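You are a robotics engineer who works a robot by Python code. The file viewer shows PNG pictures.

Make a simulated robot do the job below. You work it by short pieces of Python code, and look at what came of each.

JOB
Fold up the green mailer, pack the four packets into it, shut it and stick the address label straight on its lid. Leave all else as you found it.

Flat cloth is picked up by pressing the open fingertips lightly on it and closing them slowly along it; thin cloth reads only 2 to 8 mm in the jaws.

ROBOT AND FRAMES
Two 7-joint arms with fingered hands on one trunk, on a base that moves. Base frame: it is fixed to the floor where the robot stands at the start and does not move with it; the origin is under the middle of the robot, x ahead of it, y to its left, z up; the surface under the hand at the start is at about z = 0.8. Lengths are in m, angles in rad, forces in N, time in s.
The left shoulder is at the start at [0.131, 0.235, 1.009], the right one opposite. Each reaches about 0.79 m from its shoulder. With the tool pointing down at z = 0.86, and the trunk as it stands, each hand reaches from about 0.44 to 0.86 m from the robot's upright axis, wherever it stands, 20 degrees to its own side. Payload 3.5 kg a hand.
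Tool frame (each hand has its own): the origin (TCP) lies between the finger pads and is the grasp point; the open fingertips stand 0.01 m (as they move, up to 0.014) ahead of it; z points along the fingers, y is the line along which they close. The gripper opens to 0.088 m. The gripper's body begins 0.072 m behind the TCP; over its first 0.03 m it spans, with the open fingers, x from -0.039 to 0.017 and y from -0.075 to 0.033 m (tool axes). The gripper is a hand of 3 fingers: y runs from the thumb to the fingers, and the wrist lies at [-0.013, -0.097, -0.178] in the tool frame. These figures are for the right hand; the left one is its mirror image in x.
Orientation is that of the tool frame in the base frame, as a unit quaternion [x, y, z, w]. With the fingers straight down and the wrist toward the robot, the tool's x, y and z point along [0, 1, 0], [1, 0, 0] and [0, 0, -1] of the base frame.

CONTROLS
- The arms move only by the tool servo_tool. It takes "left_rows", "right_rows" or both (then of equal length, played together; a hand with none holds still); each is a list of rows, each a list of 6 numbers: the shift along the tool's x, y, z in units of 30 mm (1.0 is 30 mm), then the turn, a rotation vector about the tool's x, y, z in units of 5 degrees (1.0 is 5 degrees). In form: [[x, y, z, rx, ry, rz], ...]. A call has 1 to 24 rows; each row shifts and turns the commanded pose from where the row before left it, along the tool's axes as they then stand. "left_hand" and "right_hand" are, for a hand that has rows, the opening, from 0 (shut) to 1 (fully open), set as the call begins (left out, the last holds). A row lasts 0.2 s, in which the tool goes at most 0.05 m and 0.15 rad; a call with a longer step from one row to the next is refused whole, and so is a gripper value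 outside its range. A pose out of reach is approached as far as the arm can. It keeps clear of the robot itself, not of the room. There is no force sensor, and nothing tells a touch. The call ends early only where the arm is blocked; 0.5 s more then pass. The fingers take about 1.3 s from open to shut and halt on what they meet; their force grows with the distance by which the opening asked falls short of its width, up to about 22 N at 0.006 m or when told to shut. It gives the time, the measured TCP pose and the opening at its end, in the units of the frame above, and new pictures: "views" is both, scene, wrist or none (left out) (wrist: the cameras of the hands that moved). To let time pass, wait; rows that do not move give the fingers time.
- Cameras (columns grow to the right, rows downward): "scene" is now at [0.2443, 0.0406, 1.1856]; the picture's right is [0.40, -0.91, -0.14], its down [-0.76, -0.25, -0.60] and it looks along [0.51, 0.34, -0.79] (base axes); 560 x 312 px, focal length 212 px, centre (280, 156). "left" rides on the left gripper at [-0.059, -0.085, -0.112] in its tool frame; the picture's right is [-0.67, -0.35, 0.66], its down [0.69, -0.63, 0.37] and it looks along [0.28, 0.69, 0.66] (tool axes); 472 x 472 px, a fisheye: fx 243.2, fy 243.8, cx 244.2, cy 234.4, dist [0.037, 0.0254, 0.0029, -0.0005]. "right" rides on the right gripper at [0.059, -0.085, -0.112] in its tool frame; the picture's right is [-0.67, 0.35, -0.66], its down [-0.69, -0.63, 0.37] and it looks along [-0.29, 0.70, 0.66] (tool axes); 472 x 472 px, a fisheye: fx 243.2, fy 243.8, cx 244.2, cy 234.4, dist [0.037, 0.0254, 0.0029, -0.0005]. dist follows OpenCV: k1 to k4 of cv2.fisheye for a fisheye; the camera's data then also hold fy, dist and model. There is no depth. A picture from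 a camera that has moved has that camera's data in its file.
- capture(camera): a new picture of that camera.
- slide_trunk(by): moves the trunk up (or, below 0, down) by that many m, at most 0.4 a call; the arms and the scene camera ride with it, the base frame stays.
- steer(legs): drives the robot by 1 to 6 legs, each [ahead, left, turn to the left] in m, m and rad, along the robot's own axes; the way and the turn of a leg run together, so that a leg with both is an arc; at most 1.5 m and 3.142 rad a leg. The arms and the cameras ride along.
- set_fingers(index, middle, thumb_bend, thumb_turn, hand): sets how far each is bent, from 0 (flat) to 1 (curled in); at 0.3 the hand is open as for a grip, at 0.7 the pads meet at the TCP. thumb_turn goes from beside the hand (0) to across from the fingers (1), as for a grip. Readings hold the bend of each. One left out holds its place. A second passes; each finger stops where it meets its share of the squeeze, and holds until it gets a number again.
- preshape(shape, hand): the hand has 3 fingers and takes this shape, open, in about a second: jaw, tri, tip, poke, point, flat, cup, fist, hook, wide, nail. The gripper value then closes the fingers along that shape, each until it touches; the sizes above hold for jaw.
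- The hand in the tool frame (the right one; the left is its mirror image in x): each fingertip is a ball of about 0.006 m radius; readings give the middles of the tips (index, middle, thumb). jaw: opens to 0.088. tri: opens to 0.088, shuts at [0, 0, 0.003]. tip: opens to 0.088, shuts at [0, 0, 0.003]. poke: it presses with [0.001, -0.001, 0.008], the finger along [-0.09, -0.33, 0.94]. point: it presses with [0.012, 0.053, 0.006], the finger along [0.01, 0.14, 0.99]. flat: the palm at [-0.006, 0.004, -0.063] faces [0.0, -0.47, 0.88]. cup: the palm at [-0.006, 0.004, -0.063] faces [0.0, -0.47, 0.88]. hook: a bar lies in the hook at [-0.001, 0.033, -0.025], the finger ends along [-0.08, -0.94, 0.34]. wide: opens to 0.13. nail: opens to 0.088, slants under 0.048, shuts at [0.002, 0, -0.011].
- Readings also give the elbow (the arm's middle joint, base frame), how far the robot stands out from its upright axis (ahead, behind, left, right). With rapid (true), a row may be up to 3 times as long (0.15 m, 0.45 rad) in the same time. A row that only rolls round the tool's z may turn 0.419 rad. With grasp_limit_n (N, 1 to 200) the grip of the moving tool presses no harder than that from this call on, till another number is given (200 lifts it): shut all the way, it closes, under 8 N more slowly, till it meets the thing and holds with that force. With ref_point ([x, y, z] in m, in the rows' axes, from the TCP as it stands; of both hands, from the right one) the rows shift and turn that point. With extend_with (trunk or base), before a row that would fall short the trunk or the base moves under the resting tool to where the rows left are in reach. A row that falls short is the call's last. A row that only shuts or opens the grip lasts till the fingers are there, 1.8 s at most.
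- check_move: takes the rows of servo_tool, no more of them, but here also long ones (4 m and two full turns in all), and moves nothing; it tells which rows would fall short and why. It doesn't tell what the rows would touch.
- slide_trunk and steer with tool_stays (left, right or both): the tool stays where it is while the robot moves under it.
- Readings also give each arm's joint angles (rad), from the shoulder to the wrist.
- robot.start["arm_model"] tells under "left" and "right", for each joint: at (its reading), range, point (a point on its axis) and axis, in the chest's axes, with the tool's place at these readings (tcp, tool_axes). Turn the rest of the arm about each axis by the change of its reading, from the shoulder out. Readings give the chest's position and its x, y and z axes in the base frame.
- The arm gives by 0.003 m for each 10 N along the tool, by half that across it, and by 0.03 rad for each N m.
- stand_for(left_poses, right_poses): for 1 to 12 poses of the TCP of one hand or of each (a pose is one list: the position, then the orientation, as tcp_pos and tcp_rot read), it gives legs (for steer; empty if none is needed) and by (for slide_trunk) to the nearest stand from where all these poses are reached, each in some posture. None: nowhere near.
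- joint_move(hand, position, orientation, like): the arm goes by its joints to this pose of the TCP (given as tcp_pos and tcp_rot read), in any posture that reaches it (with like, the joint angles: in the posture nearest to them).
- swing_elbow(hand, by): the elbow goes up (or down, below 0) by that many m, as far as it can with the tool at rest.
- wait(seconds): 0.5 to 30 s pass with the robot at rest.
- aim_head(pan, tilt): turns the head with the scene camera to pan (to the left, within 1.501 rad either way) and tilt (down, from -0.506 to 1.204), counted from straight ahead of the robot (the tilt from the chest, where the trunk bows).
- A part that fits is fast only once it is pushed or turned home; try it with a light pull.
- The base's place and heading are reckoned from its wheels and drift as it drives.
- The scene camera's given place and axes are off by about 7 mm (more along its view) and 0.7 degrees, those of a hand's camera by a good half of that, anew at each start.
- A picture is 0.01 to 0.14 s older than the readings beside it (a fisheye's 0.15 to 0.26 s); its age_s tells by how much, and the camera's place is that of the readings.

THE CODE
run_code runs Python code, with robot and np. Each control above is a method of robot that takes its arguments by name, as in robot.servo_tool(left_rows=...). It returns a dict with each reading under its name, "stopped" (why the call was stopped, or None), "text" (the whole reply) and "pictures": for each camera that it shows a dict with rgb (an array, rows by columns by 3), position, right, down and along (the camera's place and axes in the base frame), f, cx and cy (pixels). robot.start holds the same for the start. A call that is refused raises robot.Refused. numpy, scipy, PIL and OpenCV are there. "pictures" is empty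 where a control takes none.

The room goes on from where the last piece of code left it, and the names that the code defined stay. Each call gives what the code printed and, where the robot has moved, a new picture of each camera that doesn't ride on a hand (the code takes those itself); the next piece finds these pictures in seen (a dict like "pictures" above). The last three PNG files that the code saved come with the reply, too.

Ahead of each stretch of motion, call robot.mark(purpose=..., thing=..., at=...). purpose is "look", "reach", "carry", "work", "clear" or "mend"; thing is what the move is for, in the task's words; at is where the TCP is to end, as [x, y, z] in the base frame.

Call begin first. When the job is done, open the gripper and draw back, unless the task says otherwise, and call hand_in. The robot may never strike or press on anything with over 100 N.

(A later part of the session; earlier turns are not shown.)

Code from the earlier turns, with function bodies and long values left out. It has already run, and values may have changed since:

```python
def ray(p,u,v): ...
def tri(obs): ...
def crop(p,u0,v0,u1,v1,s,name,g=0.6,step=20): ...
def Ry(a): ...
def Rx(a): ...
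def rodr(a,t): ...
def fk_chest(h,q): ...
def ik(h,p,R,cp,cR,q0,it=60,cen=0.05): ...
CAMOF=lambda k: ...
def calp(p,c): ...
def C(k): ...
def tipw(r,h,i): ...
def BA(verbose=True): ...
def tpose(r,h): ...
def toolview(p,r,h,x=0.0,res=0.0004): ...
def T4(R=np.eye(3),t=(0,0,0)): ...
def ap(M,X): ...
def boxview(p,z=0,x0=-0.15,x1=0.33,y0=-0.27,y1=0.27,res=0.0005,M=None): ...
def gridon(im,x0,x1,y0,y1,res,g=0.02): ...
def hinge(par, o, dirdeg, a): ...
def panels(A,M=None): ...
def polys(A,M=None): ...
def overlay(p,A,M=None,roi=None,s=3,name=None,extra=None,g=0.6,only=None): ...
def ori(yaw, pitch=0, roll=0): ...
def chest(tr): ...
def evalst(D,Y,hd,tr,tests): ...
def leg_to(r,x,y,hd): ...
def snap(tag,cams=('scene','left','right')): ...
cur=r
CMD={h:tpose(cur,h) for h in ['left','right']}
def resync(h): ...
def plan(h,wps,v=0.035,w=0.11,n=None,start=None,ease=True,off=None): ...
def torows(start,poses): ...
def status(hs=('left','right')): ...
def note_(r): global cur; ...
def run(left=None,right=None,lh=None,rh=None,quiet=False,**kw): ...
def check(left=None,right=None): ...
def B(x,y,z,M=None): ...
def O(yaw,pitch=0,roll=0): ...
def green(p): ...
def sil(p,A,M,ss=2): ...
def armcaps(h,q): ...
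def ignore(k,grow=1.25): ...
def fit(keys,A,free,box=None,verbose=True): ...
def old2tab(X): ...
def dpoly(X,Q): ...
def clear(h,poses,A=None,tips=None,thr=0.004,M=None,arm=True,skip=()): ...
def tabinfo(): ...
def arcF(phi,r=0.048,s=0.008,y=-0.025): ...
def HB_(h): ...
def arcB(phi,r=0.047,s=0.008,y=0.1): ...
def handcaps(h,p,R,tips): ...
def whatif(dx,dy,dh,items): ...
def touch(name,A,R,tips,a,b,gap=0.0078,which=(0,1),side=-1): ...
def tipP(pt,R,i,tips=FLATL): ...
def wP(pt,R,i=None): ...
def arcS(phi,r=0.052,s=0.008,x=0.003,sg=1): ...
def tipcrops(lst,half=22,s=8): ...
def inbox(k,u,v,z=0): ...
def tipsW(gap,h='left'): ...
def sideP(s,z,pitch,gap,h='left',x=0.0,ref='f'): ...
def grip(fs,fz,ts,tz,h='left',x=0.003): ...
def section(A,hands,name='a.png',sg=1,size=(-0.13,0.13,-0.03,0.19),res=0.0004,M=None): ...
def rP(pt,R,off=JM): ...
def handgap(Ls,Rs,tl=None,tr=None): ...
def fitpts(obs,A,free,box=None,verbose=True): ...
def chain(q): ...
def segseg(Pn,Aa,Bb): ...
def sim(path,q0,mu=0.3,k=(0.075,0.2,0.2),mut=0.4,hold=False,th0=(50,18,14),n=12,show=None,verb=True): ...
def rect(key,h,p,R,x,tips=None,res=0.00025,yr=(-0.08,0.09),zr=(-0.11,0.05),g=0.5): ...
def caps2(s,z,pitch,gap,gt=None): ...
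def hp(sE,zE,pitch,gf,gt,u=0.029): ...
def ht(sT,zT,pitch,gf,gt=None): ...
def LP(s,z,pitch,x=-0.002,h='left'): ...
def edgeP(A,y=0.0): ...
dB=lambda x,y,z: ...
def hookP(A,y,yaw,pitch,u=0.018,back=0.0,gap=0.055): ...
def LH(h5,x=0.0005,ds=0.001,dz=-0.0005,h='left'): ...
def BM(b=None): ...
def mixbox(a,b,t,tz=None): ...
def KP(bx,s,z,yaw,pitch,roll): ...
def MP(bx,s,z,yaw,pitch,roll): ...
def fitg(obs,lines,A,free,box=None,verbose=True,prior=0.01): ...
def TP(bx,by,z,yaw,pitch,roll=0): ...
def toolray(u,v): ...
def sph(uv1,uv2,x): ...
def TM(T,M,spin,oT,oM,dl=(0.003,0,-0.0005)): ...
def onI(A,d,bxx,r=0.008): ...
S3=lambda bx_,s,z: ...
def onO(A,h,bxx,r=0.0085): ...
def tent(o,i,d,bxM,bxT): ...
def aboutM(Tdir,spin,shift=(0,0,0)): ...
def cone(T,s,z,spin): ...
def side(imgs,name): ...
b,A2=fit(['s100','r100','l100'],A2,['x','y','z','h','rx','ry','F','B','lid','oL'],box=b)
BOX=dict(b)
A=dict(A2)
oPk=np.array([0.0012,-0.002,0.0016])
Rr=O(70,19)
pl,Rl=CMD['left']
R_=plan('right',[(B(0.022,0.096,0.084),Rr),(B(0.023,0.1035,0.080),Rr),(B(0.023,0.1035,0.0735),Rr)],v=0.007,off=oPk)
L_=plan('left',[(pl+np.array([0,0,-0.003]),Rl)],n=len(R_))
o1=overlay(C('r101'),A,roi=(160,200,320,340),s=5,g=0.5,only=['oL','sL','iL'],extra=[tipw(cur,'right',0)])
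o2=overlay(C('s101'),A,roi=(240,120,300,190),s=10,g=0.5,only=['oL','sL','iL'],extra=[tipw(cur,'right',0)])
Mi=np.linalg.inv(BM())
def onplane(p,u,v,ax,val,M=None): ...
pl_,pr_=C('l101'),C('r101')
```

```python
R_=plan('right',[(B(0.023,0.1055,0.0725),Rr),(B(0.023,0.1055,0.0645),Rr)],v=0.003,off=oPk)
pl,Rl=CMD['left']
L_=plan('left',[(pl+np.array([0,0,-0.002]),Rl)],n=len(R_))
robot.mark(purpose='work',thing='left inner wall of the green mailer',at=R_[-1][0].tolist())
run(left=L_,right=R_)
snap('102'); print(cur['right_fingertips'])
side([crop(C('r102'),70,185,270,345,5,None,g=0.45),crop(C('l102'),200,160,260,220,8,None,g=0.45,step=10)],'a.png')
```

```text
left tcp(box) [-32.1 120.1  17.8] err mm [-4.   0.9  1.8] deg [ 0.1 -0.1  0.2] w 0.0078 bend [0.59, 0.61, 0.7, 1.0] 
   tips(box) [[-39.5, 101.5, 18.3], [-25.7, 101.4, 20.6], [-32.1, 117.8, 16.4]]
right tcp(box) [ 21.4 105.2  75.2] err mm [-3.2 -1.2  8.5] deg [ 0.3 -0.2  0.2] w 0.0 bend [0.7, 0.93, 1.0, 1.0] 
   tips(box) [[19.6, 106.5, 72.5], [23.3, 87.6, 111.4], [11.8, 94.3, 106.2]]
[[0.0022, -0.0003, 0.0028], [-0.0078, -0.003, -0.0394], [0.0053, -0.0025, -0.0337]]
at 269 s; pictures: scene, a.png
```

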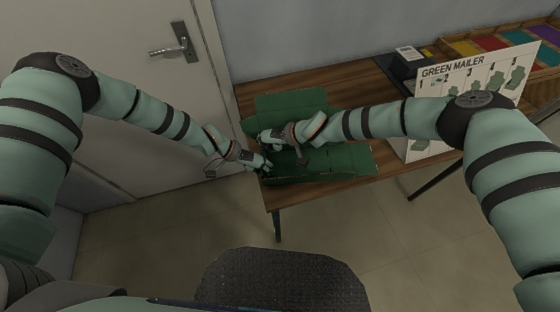

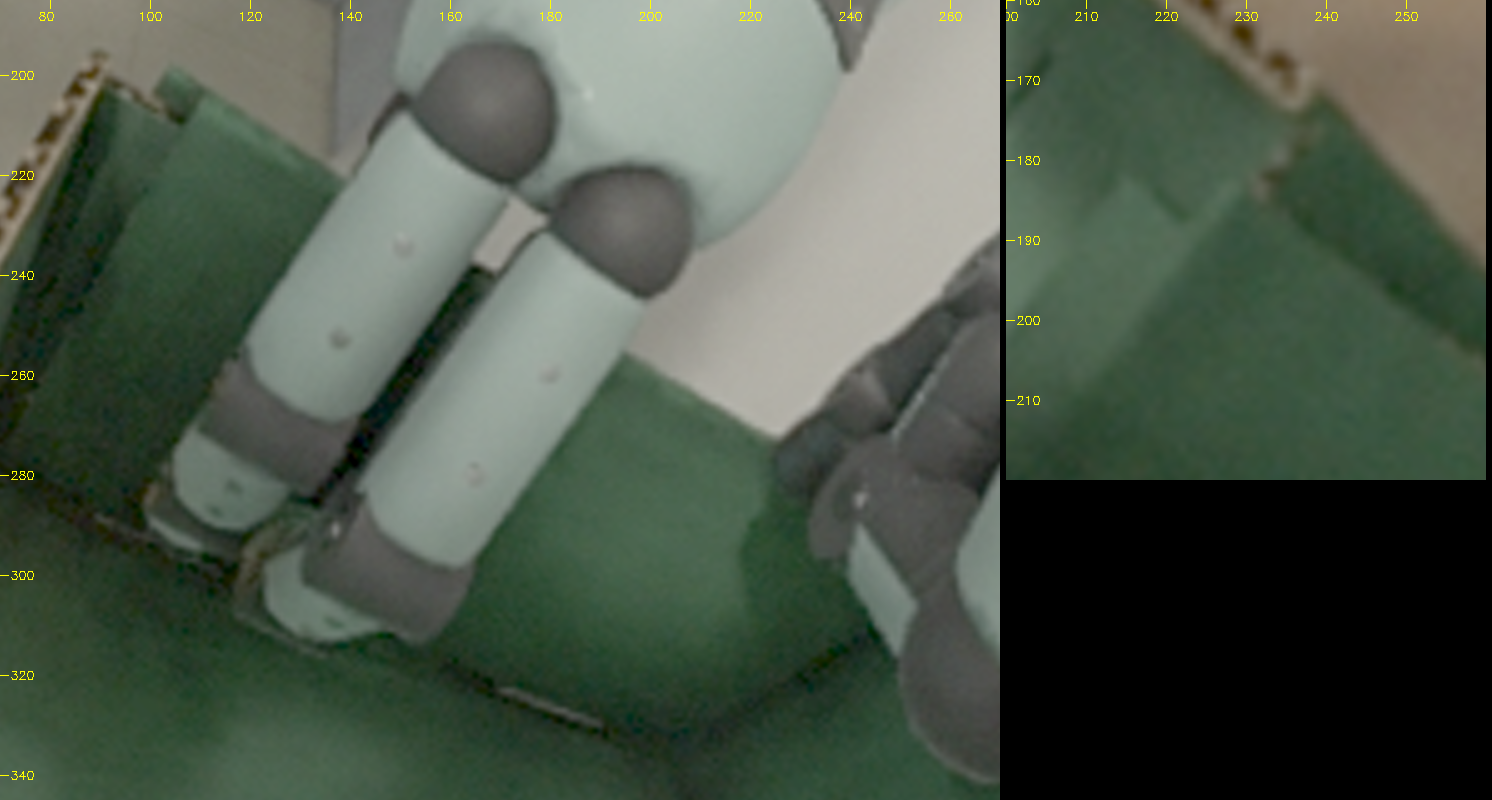

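```python
side([crop(C('r98'),160,305,210,350,7,None,g=0.4,step=10),crop(C('r100'),150,280,200,325,7,None,g=0.4,step=10),crop(C('r101'),150,300,200,345,7,None,g=0.4,step=10),crop(C('r102'),152,302,202,347,7,None,g=0.4,step=10)],'a.png')
b,A2=fit(['s102','r102','l102'],A,['x','y','z','h','rx','ry','F','B','lid','oL'],box=BOX)
overlay(C('s102'),A2,M=BM(b),roi=(190,70,400,230),s=6,name='c.png')
Mi=np.linalg.inv(BM(b))
for h in['left','right']: print([(ap(Mi,tipw(cur,h,i))*1000).round(1).tolist() for i in range(3)])
```

```text
{'x': 0.3027, 'y': 0.4263, 'z': 0.812, 'h': -1.1, 'rx': -4.6, 'ry': 1.3, 'F': 84.5, 'B': 94.5, 'lid': -10.1, 'oL': 89.1} sens [ 9.9   3.95  3.07 11.14  8.   11.66  9.9   6.17  4.77  2.14]
[[-35.3, 101.0, 15.7], [-21.6, 100.8, 18.4], [-28.0, 117.5, 15.3]]
[[22.5, 101.9, 71.4], [25.5, 79.9, 108.8], [14.1, 87.0, 103.8]]
at 269 s; pictures: a.png, c.png
```

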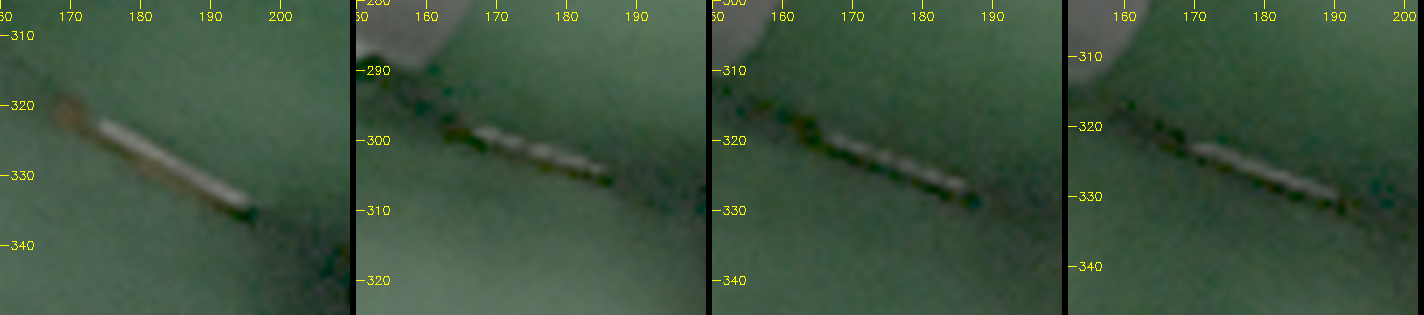

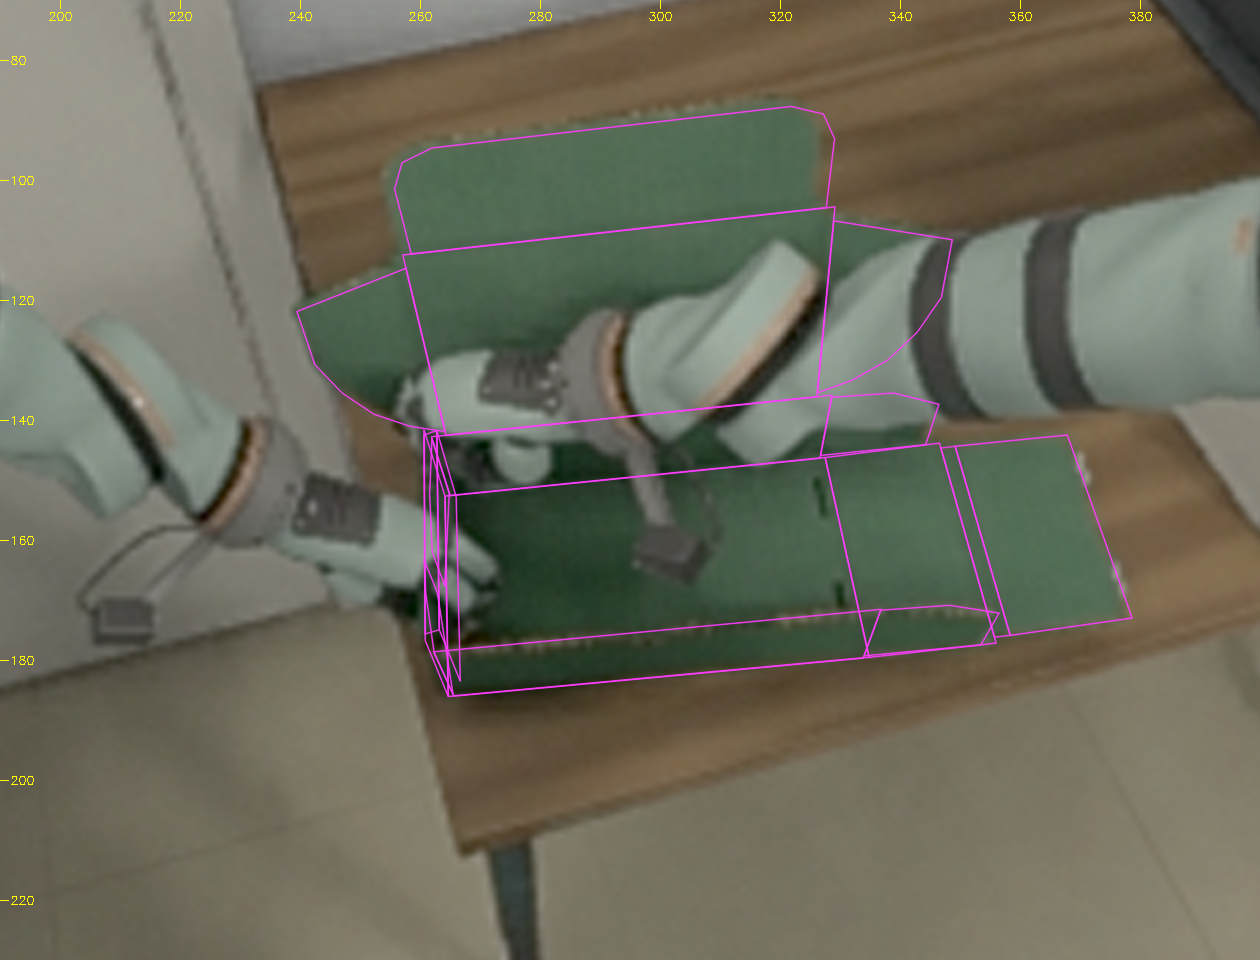

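```python
R_=plan('right',[(B(0.024,0.102,0.0635),Rr),(B(0.024,0.101,0.0585),Rr)],v=0.002,off=oPk)
robot.mark(purpose='work',thing='left inner wall of the green mailer',at=R_[-1][0].tolist())
run(right=R_); status(['left'])
snap('103'); print(cur['right_fingertips'])
side([crop(C('r103'),70,185,270,345,5,None,g=0.45),crop(C('l103'),200,160,260,220,8,None,g=0.45,step=10)],'a.png')
b,A2=fit(['s103','r103','l103'],A2,['x','y','z','h','rx','ry','F','B','lid','oL'],box=b)
side([crop(C('r102'),152,302,202,347,9,None,g=0.4,step=10),crop(C('r103'),152,302,202,347,9,None,g=0.4,step=10)],'b.png')
```

```text
right tcp(box) [ 21.  102.4  74.1] err mm [-4.6  0.5 13.4] deg [ 0.7 -0.3  0.3] w 0.0 bend [0.7, 0.93, 1.0, 1.0] 
   tips(box) [[20.0, 106.1, 72.7], [22.8, 84.6, 110.2], [11.3, 91.2, 105.0]]
left tcp(box) [-32.3 119.6  17.9] err mm [-4.2  0.4  1.9] deg [ 0.2 -0.2  0.3] w 0.0076 bend [0.59, 0.6, 0.32, 1.0] 
   tips(box) [[-40.0, 100.6, 18.7], [-25.8, 100.9, 20.7], [-32.3, 117.3, 16.5]]
[[0.0022, 0.0025, 0.0024], [-0.0078, -0.003, -0.0394], [0.0053, -0.0025, -0.0337]]
{'x': 0.3042, 'y': 0.427, 'z': 0.8074, 'h': -1.3, 'rx': -2.9, 'ry': 0.4, 'F': 84.5, 'B': 92.6, 'lid': -8.5, 'oL': 88.2} sens [ 9.74  4.19  3.32 11.44  8.35 11.98  9.96  6.32  4.68  2.37]
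at 270 s; pictures: scene, a.png, b.png
```

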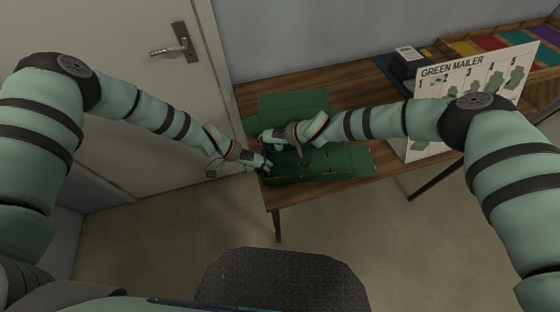

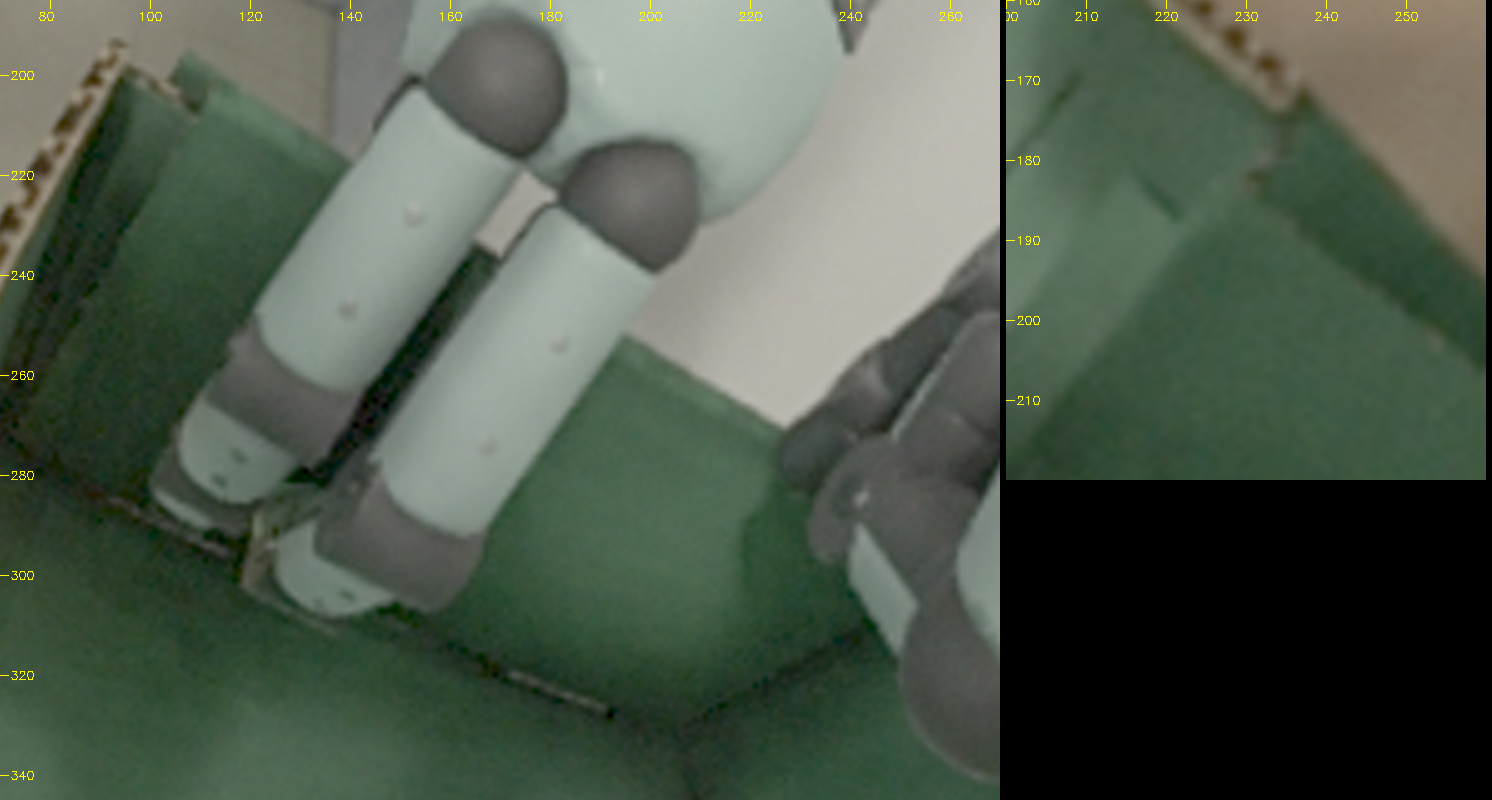

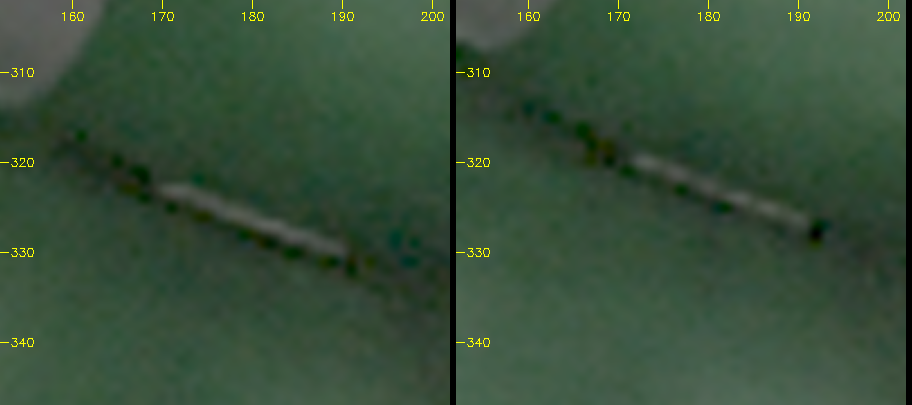

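```python
R_=plan('right',[(B(0.023,0.104,0.072),Rr),(B(0.023,0.104,0.078),Rr)],v=0.005,off=oPk)
robot.mark(purpose='work',thing='left inner wall of the green mailer',at=R_[-1][0].tolist())
run(right=R_); status(['left'])
snap('104'); print(cur['right_fingertips'])
side([crop(C('r104'),70,185,270,345,5,None,g=0.45),crop(C('l104'),200,160,260,220,8,None,g=0.45,step=10)],'a.png')
b,A2=fit(['s104','r104','l104'],A2,['x','y','z','h','rx','ry','F','B','lid','oL'],box=b)
side([crop(C('r103'),152,302,202,347,9,None,g=0.4,step=10),crop(C('r104'),150,302,200,347,9,None,g=0.4,step=10)],'b.png')
```

```text
right tcp(box) [ 22.7 103.3  80.4] err mm [-1.8 -1.6  0.2] deg [-0.2 -0.1  0.1] w 0.0 bend [0.71, 0.93, 1.0, 1.0] 
   tips(box) [[20.6, 104.5, 78.3], [24.7, 86.0, 116.7], [13.2, 92.7, 111.5]]
left tcp(box) [-31.1 119.2  18.3] err mm [-3.  -0.1  2.3] deg [0.1 0.2 0.2] w 0.0081 bend [0.59, 0.6, 0.32, 1.0] 
   tips(box) [[-38.8, 100.2, 19.2], [-24.6, 100.4, 21.1], [-31.1, 116.8, 16.9]]
[[0.0024, -0.0003, 0.0021], [-0.0078, -0.003, -0.0394], [0.0053, -0.0025, -0.0337]]
{'x': 0.303, 'y': 0.4257, 'z': 0.8071, 'h': -1.2, 'rx': -2.4, 'ry': 1.0, 'F': 84.7, 'B': 92.5, 'lid': -8.9, 'oL': 88.2} sens [ 9.21  4.18  2.86 10.76  8.22 11.19  9.18  5.91  4.45  2.42]
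at 272 s; pictures: scene, a.png, b.png
```

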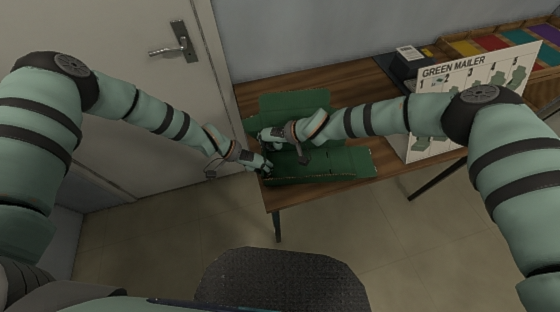

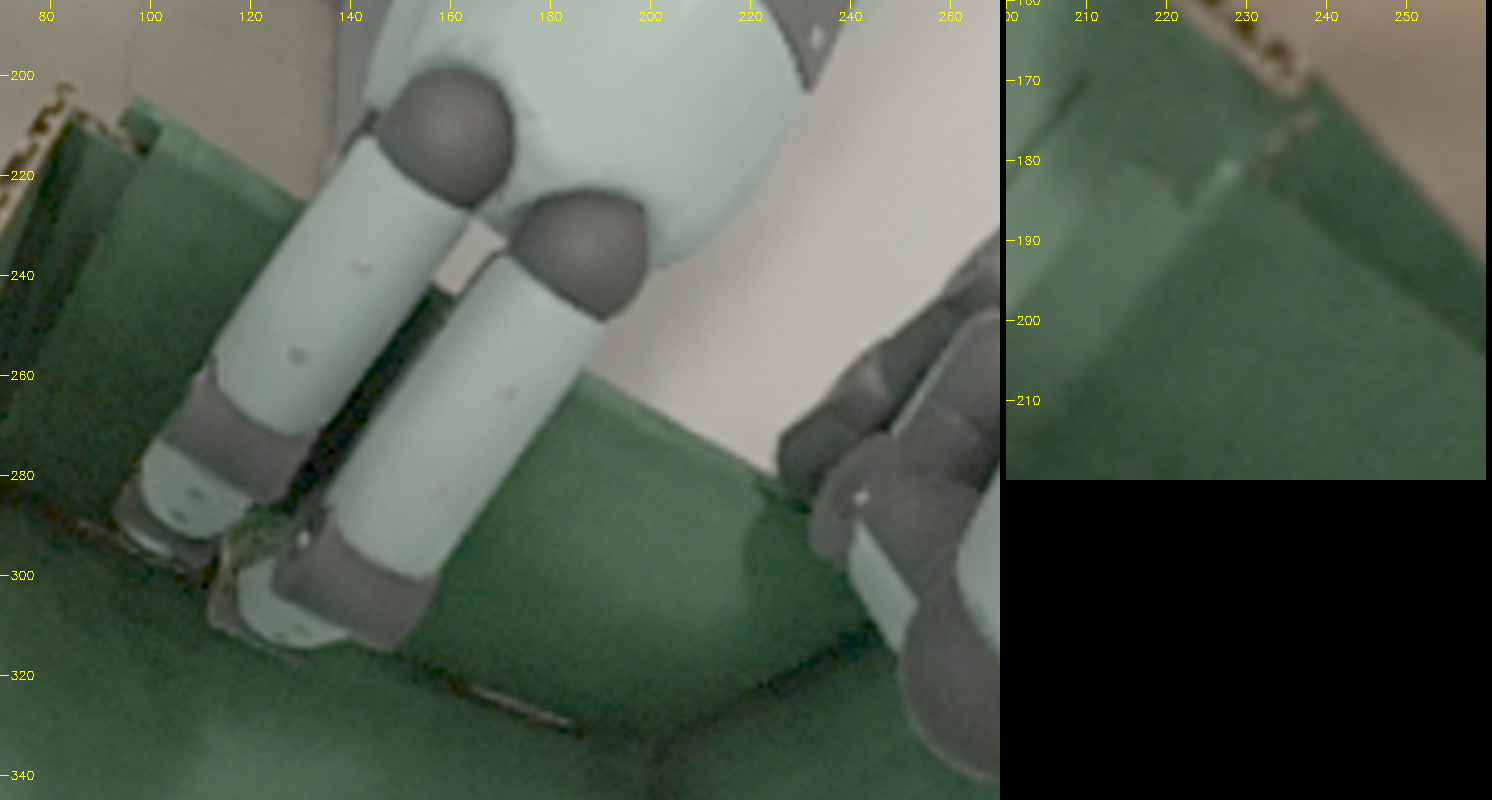

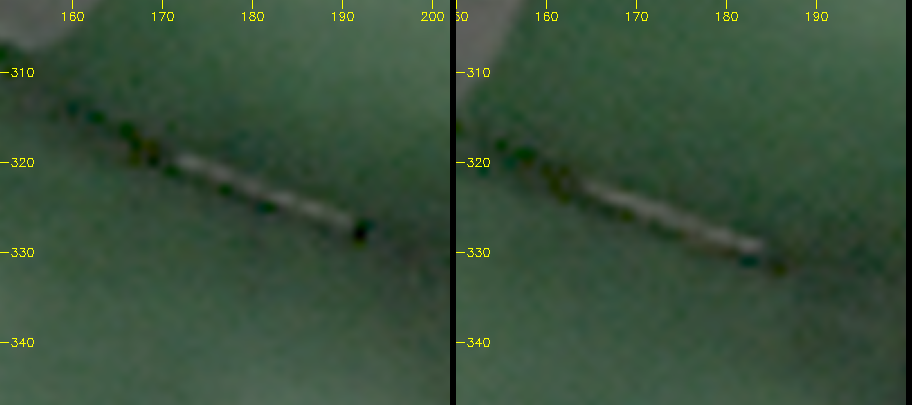

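```python
robot.mark(purpose='work',thing='left inner wall of the green mailer (check that the tabs hold)',at=CMD['left'][0].tolist())
run(left=[CMD['left']]*3,lh=0.2,grasp_limit_n=200)
snap('105')
side([crop(C('r105'),50,185,270,365,5,None,g=0.45),crop(C('l105'),200,160,260,220,6,None,g=0.45,step=10)],'a.png')
b,A2=fit(['s105','r105','l105'],A2,['x','y','z','h','rx','ry','F','B','lid','oL'],box=b)
```

```text
left tcp(box) [-32.8 119.1  16.8] err mm [-4.7 -0.1  0.8] deg [-0.   0.2  0.1] w 0.0375 bend [0.5, 0.49, 0.53, 1.0] 
   tips(box) [[-40.5, 92.6, 19.1], [-27.6, 88.5, 18.6], [-30.3, 138.1, 10.7]]
{'x': 0.3011, 'y': 0.4402, 'z': 0.8011, 'h': -3.9, 'rx': 1.0, 'ry': -0.4, 'F': 83.3, 'B': 95.8, 'lid': -29.8, 'oL': 87.6} sens [7.71 3.98 3.18 8.18 6.13 8.13 7.61 1.92 1.18 2.43]
at 274 s; pictures: scene, a.png
```

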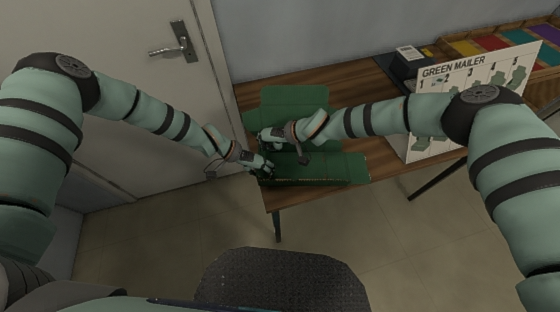

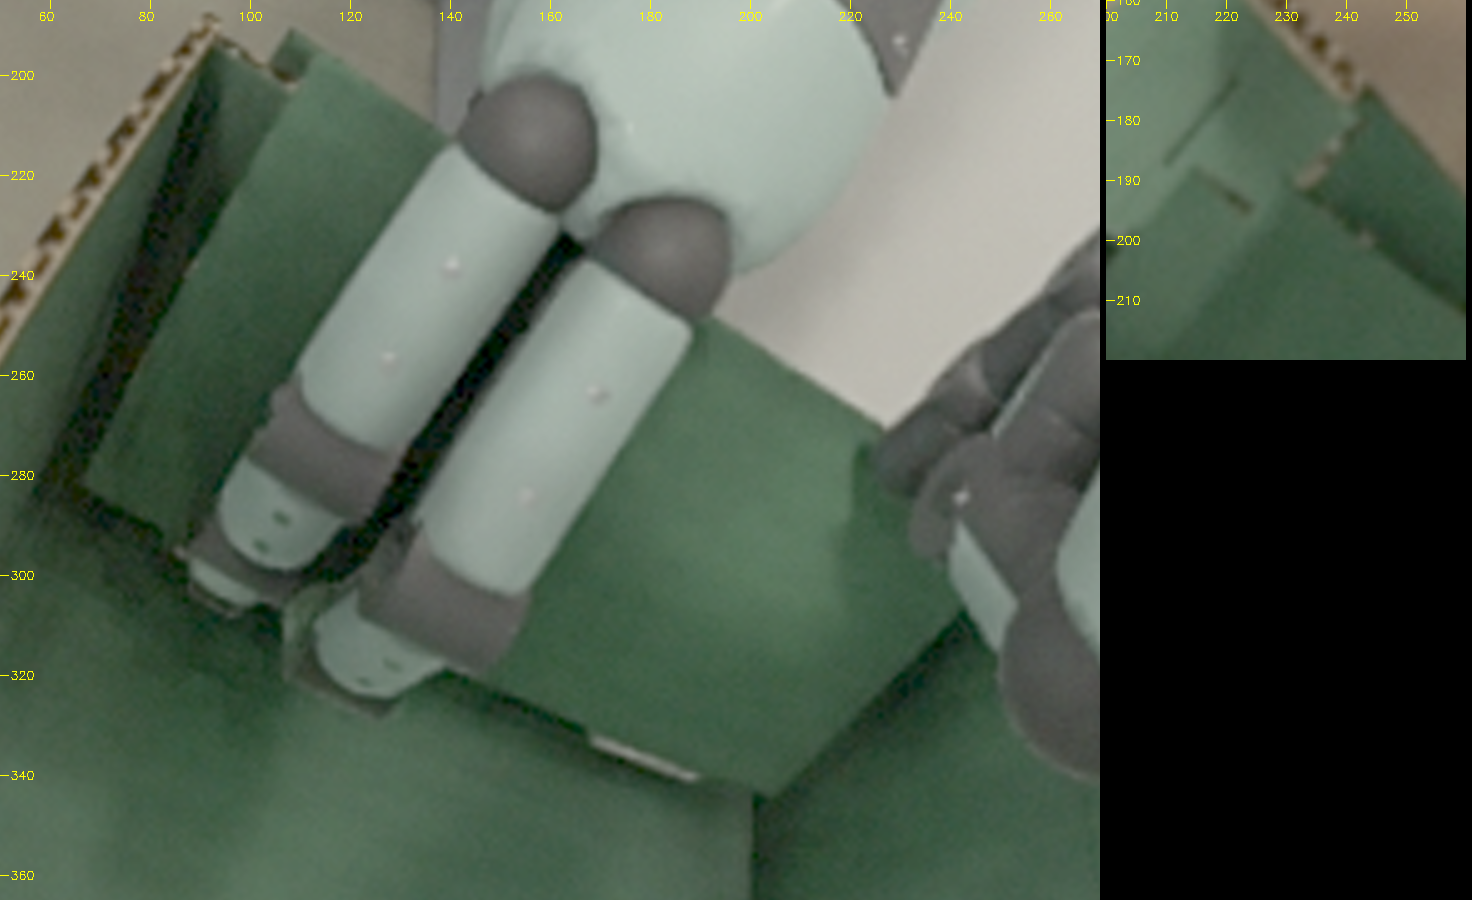

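```python
R_=plan('right',[(B(0.023,0.104,0.085),Rr)],n=4,off=oPk)
pl,Rl=CMD['left']
L_=plan('left',[(pl+np.array([0,-0.004,0.002]),Rl)],n=4)
robot.mark(purpose='mend',thing='left inner wall of the green mailer',at=L_[-1][0].tolist())
run(left=L_,right=R_,lh=0.075)
snap('106')
side([crop(C('r106'),50,185,270,365,5,None,g=0.45),crop(C('l106'),200,160,260,220,6,None,g=0.45,step=10)],'a.png')
A2.update(B=92,lid=-9)
b,A2=fit(['s106','r106','l106'],A2,['x','y','z','h','rx','ry','F','oL'],box=b)
Mi=np.linalg.inv(BM(b))
for h in['left','right']: print([(ap(Mi,tipw(cur,h,i))*1000).round(1).tolist() for i in range(3)])
```

```text
left tcp(box) [-31.5 114.7  17.7] err mm [-3.5 -0.6 -0.3] deg [0.1 0.2 0.1] w 0.0217 bend [0.6, 0.61, 0.63, 1.0] 
   tips(box) [[-39.7, 98.5, 18.5], [-24.3, 95.8, 19.2], [-30.7, 122.3, 16.6]]
right tcp(box) [ 23.1 103.1  88. ] err mm [-1.5 -1.8  0.8] deg [-0.1 -0.3  0.1] w 0.0 bend [0.71, 0.93, 1.0, 1.0] 
   tips(box) [[21.7, 105.7, 85.2], [24.9, 85.8, 124.3], [13.4, 92.4, 119.0]]
{'x': 0.3021, 'y': 0.4315, 'z': 0.8031, 'h': -3.1, 'rx': 1.2, 'ry': 5.5, 'F': 80.5, 'oL': 87.1} sens [8.74 3.59 2.93 8.64 6.33 9.88 8.53 2.01]
[[-39.3, 92.8, 11.6], [-24.0, 90.8, 13.9], [-31.1, 117.0, 10.0]]
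[[15.0, 104.0, 83.6], [15.3, 85.1, 123.4], [4.1, 91.1, 116.9]]
at 276 s; pictures: scene, a.png
```

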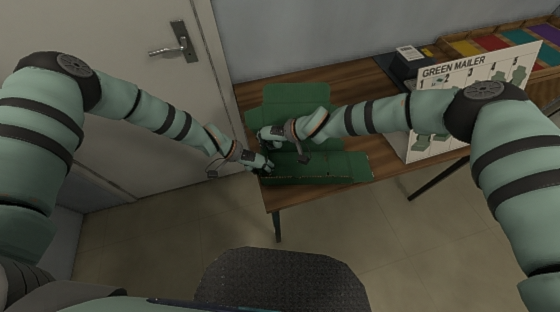

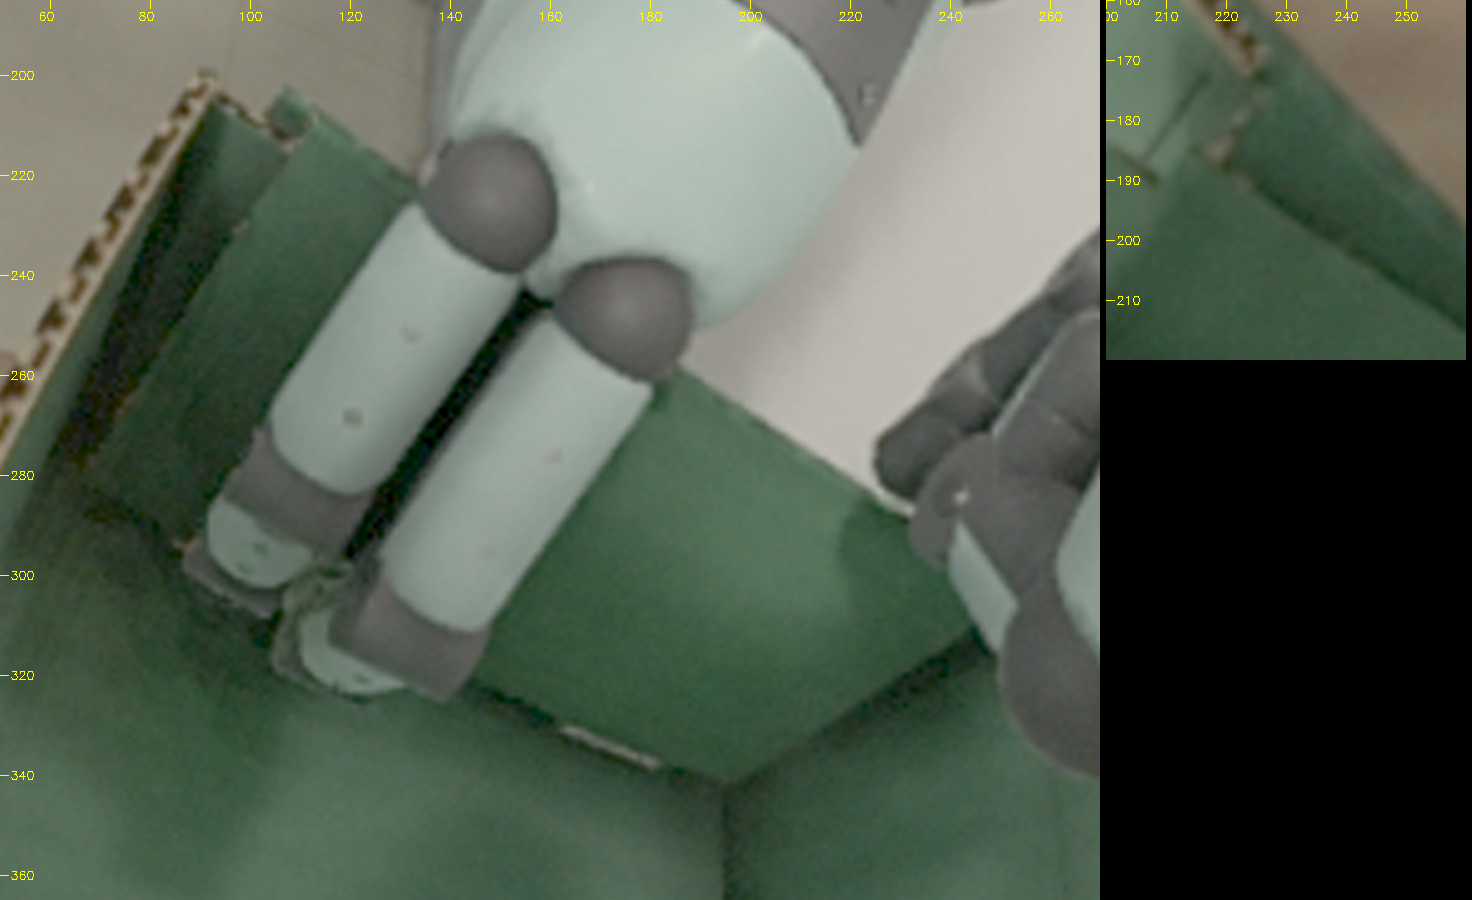

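```python
b.update(rx=0,ry=0,z=0.802); A2.update(B=85,lid=-10,sL=55,iL=118)
for k in range(2): b,A2=fit(['s106','r106','l106'],A2,['x','y','z','h','rx','ry','F','B','lid','oL'],box=b)
M=BM(b); Mi=np.linalg.inv(M)
for h in['left','right']: print([(ap(Mi,tipw(cur,h,i))*1000).round(1).tolist() for i in range(3)])
overlay(C('s106'),A2,M=M,roi=(190,70,400,230),s=6,name='c.png')
overlay(C('r106'),A2,M=M,roi=(40,180,300,360),s=5,g=0.5,only=['oL','sL','iL','F','B','eFL','base'],name='a.png')
overlay(C('l106'),A2,M=M,roi=(80,120,320,380),s=4,g=0.5,only=['oL','sL','iL','F','B','eFL','base'],name='b.png')
```

```text
{'x': 0.302, 'y': 0.4329, 'z': 0.804, 'h': -3.1, 'rx': 0.9, 'ry': 3.1, 'F': 83.3, 'B': 82.1, 'lid': -6.5, 'oL': 87.7} sens [8.28 3.36 2.9  8.15 5.58 9.1  8.7  1.66 1.12 1.92]
{'x': 0.3021, 'y': 0.433, 'z': 0.804, 'h': -3.1, 'rx': 0.9, 'ry': 3.0, 'F': 83.3, 'B': 82.1, 'lid': -6.6, 'oL': 87.9} sens [8.77 3.67 2.88 8.11 5.56 9.13 8.25 1.74 1.11 1.79]
[[-38.5, 91.3, 13.1], [-23.1, 89.2, 14.6], [-30.4, 115.5, 11.3]]
[[19.0, 102.0, 82.7], [21.0, 82.9, 122.3], [9.5, 89.0, 116.3]]
at 276 s; pictures: c.png, a.png, b.png
```

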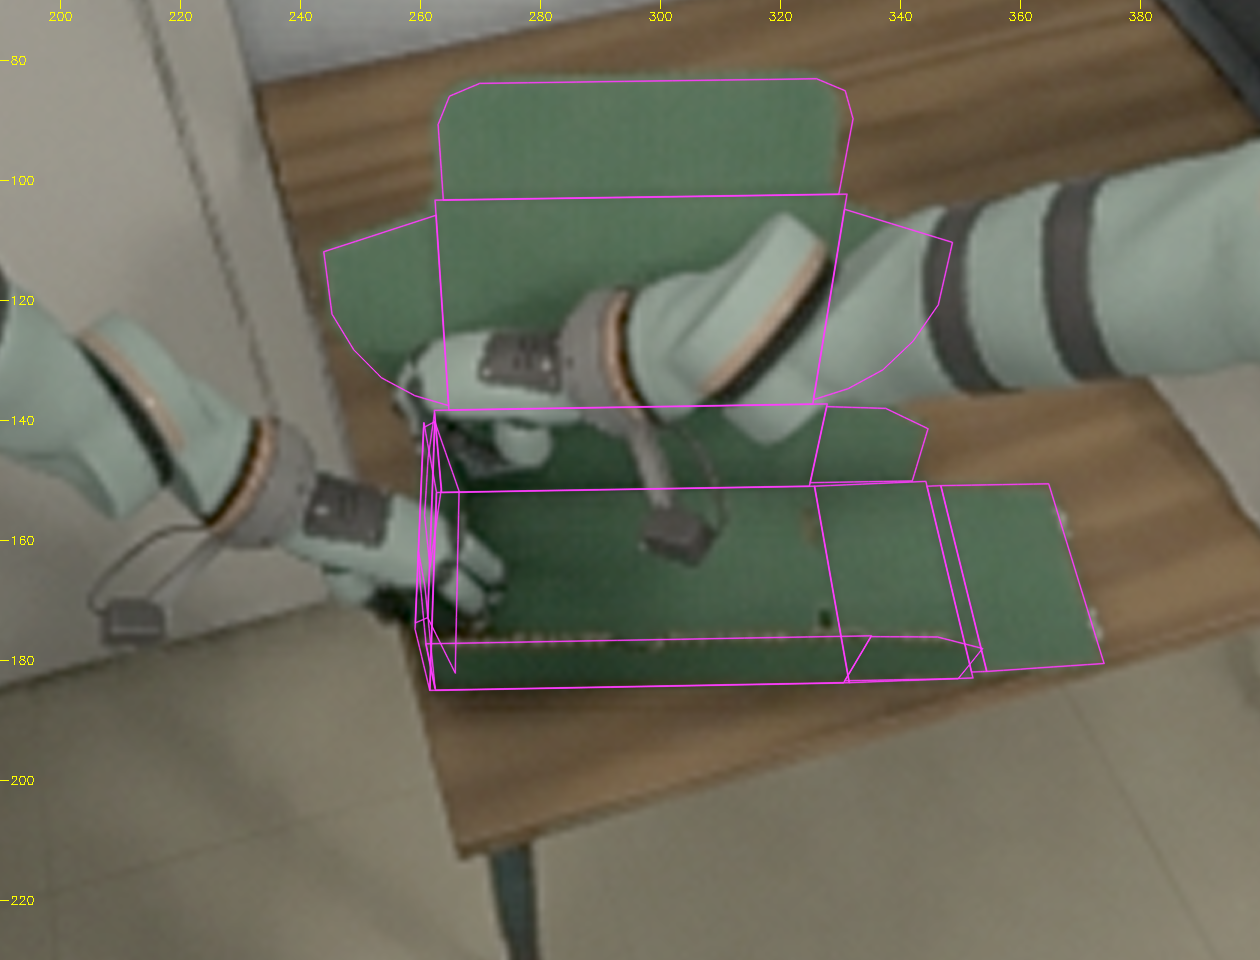

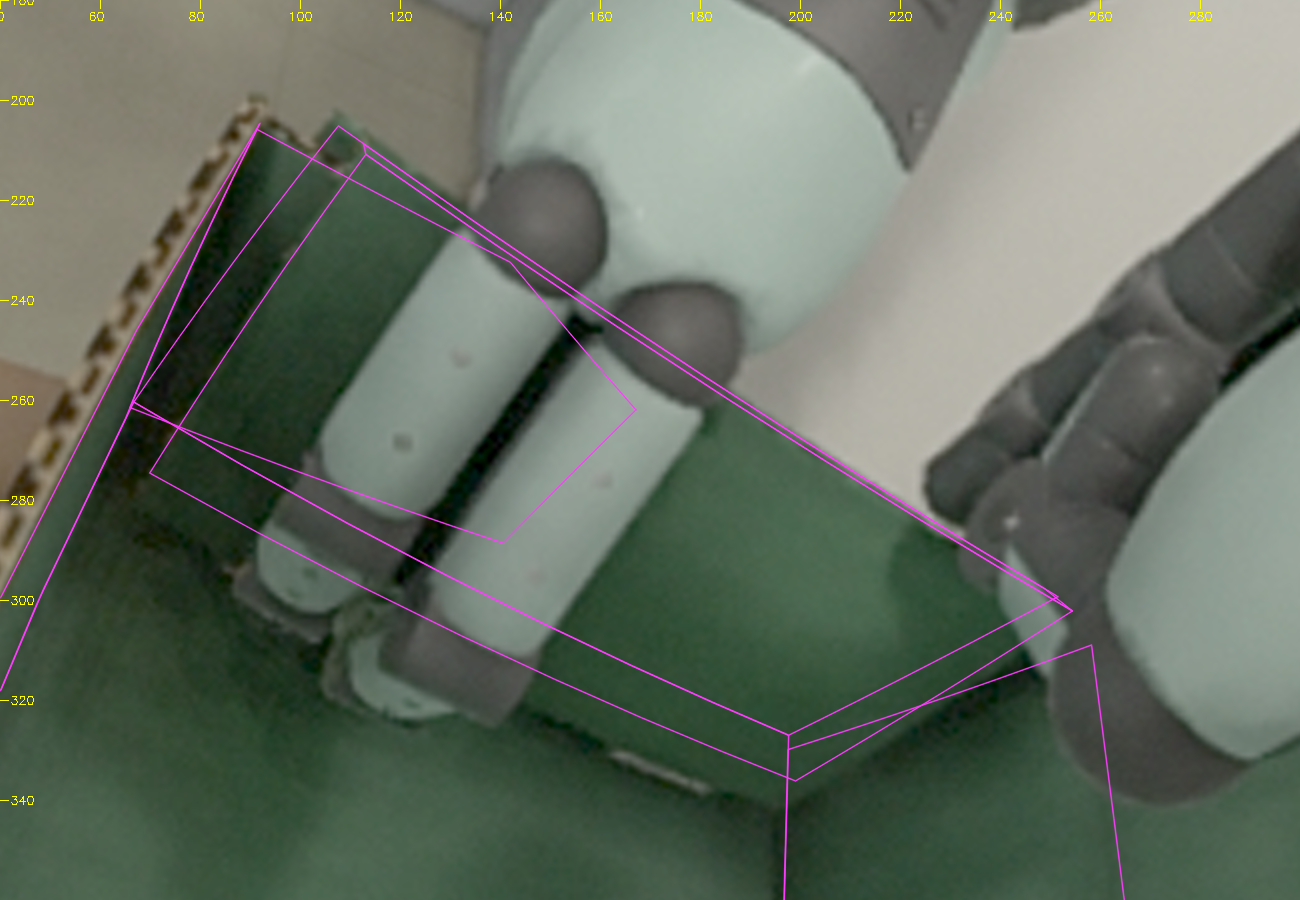

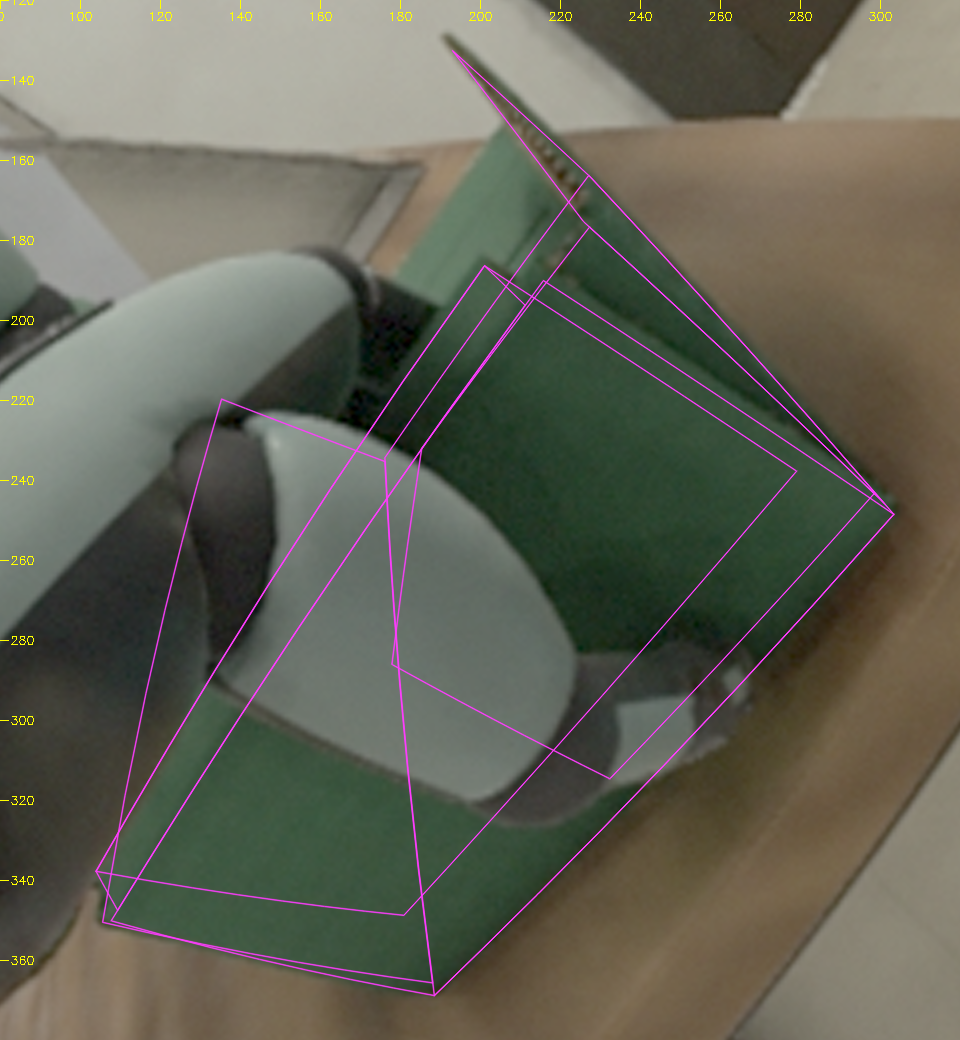

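```python
BOX=dict(b); BOX.update(z=0.802,rx=0,ry=0); A=dict(A2)
X=ap(BM(b),(0.02,0.1055,0.0715)); print((ap(np.linalg.inv(BM()),X)*1000).round(1))
print(cur['right_fingertips'][0])
oPk=np.array(cur['right_fingertips'][0]); Rr=CMD['right'][1]
R_=plan('right',[(B(0.024,0.1045,0.080),Rr),(B(0.024,0.104,0.074),Rr),(B(0.024,0.1035,0.0655),Rr)],v=0.004,off=oPk)
robot.mark(purpose='work',thing='left inner wall of the green mailer',at=R_[-1][0].tolist())
run(right=R_); status(['left'])
snap('107'); print(cur['right_fingertips'])
side([crop(C('r107'),50,185,270,365,5,None,g=0.45),crop(C('l107'),190,160,250,220,6,None,g=0.45,step=10)],'a.png')
for k in range(1): b,A2=fit(['s107','r107','l107'],A2,['x','y','z','h','rx','ry','F','B','lid','oL'],box=b)
M=BM(b); Mi=np.linalg.inv(M)
for h in['left','right']: print([(ap(Mi,tipw(cur,h,i))*1000).round(1).tolist() for i in range(3)])
```

```text
[ 23.7 104.4  74. ]
[0.0022, 0.0009, 0.0033]
right tcp(box) [ 22.2 100.2  78.2] err mm [-3.3 -0.8  9.9] deg [ 0.4 -0.3  0.2] w 0.0 bend [0.71, 0.93, 1.0, 1.0] 
   tips(box) [[20.7, 102.7, 75.4], [24.7, 82.7, 114.4], [12.9, 88.9, 109.1]]
left tcp(box) [-31.1 107.6  16.5] err mm [-4.3 -0.7 -1.5] deg [0.2 0.2 0.1] w 0.018 bend [0.61, 0.61, 0.65, 1.0] 
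   tips(box) [[-37.5, 90.5, 17.1], [-23.1, 90.8, 17.9], [-30.7, 115.9, 13.8]]
[[0.0022, 0.0009, 0.0033], [-0.0078, -0.003, -0.0394], [0.0053, -0.0025, -0.0337]]
{'x': 0.3027, 'y': 0.4322, 'z': 0.8028, 'h': -3.5, 'rx': 0.9, 'ry': 1.1, 'F': 82.8, 'B': 92.5, 'lid': -22.5, 'oL': 87.4} sens [9.31 3.5  2.98 8.83 5.29 9.59 9.38 2.18 1.58 2.04]
[[-39.2, 91.2, 14.1], [-24.9, 91.6, 15.1], [-32.6, 116.6, 10.5]]
[[17.7, 104.8, 73.2], [21.2, 85.5, 112.6], [9.5, 91.5, 107.0]]
at 277 s; pictures: scene, a.png
```

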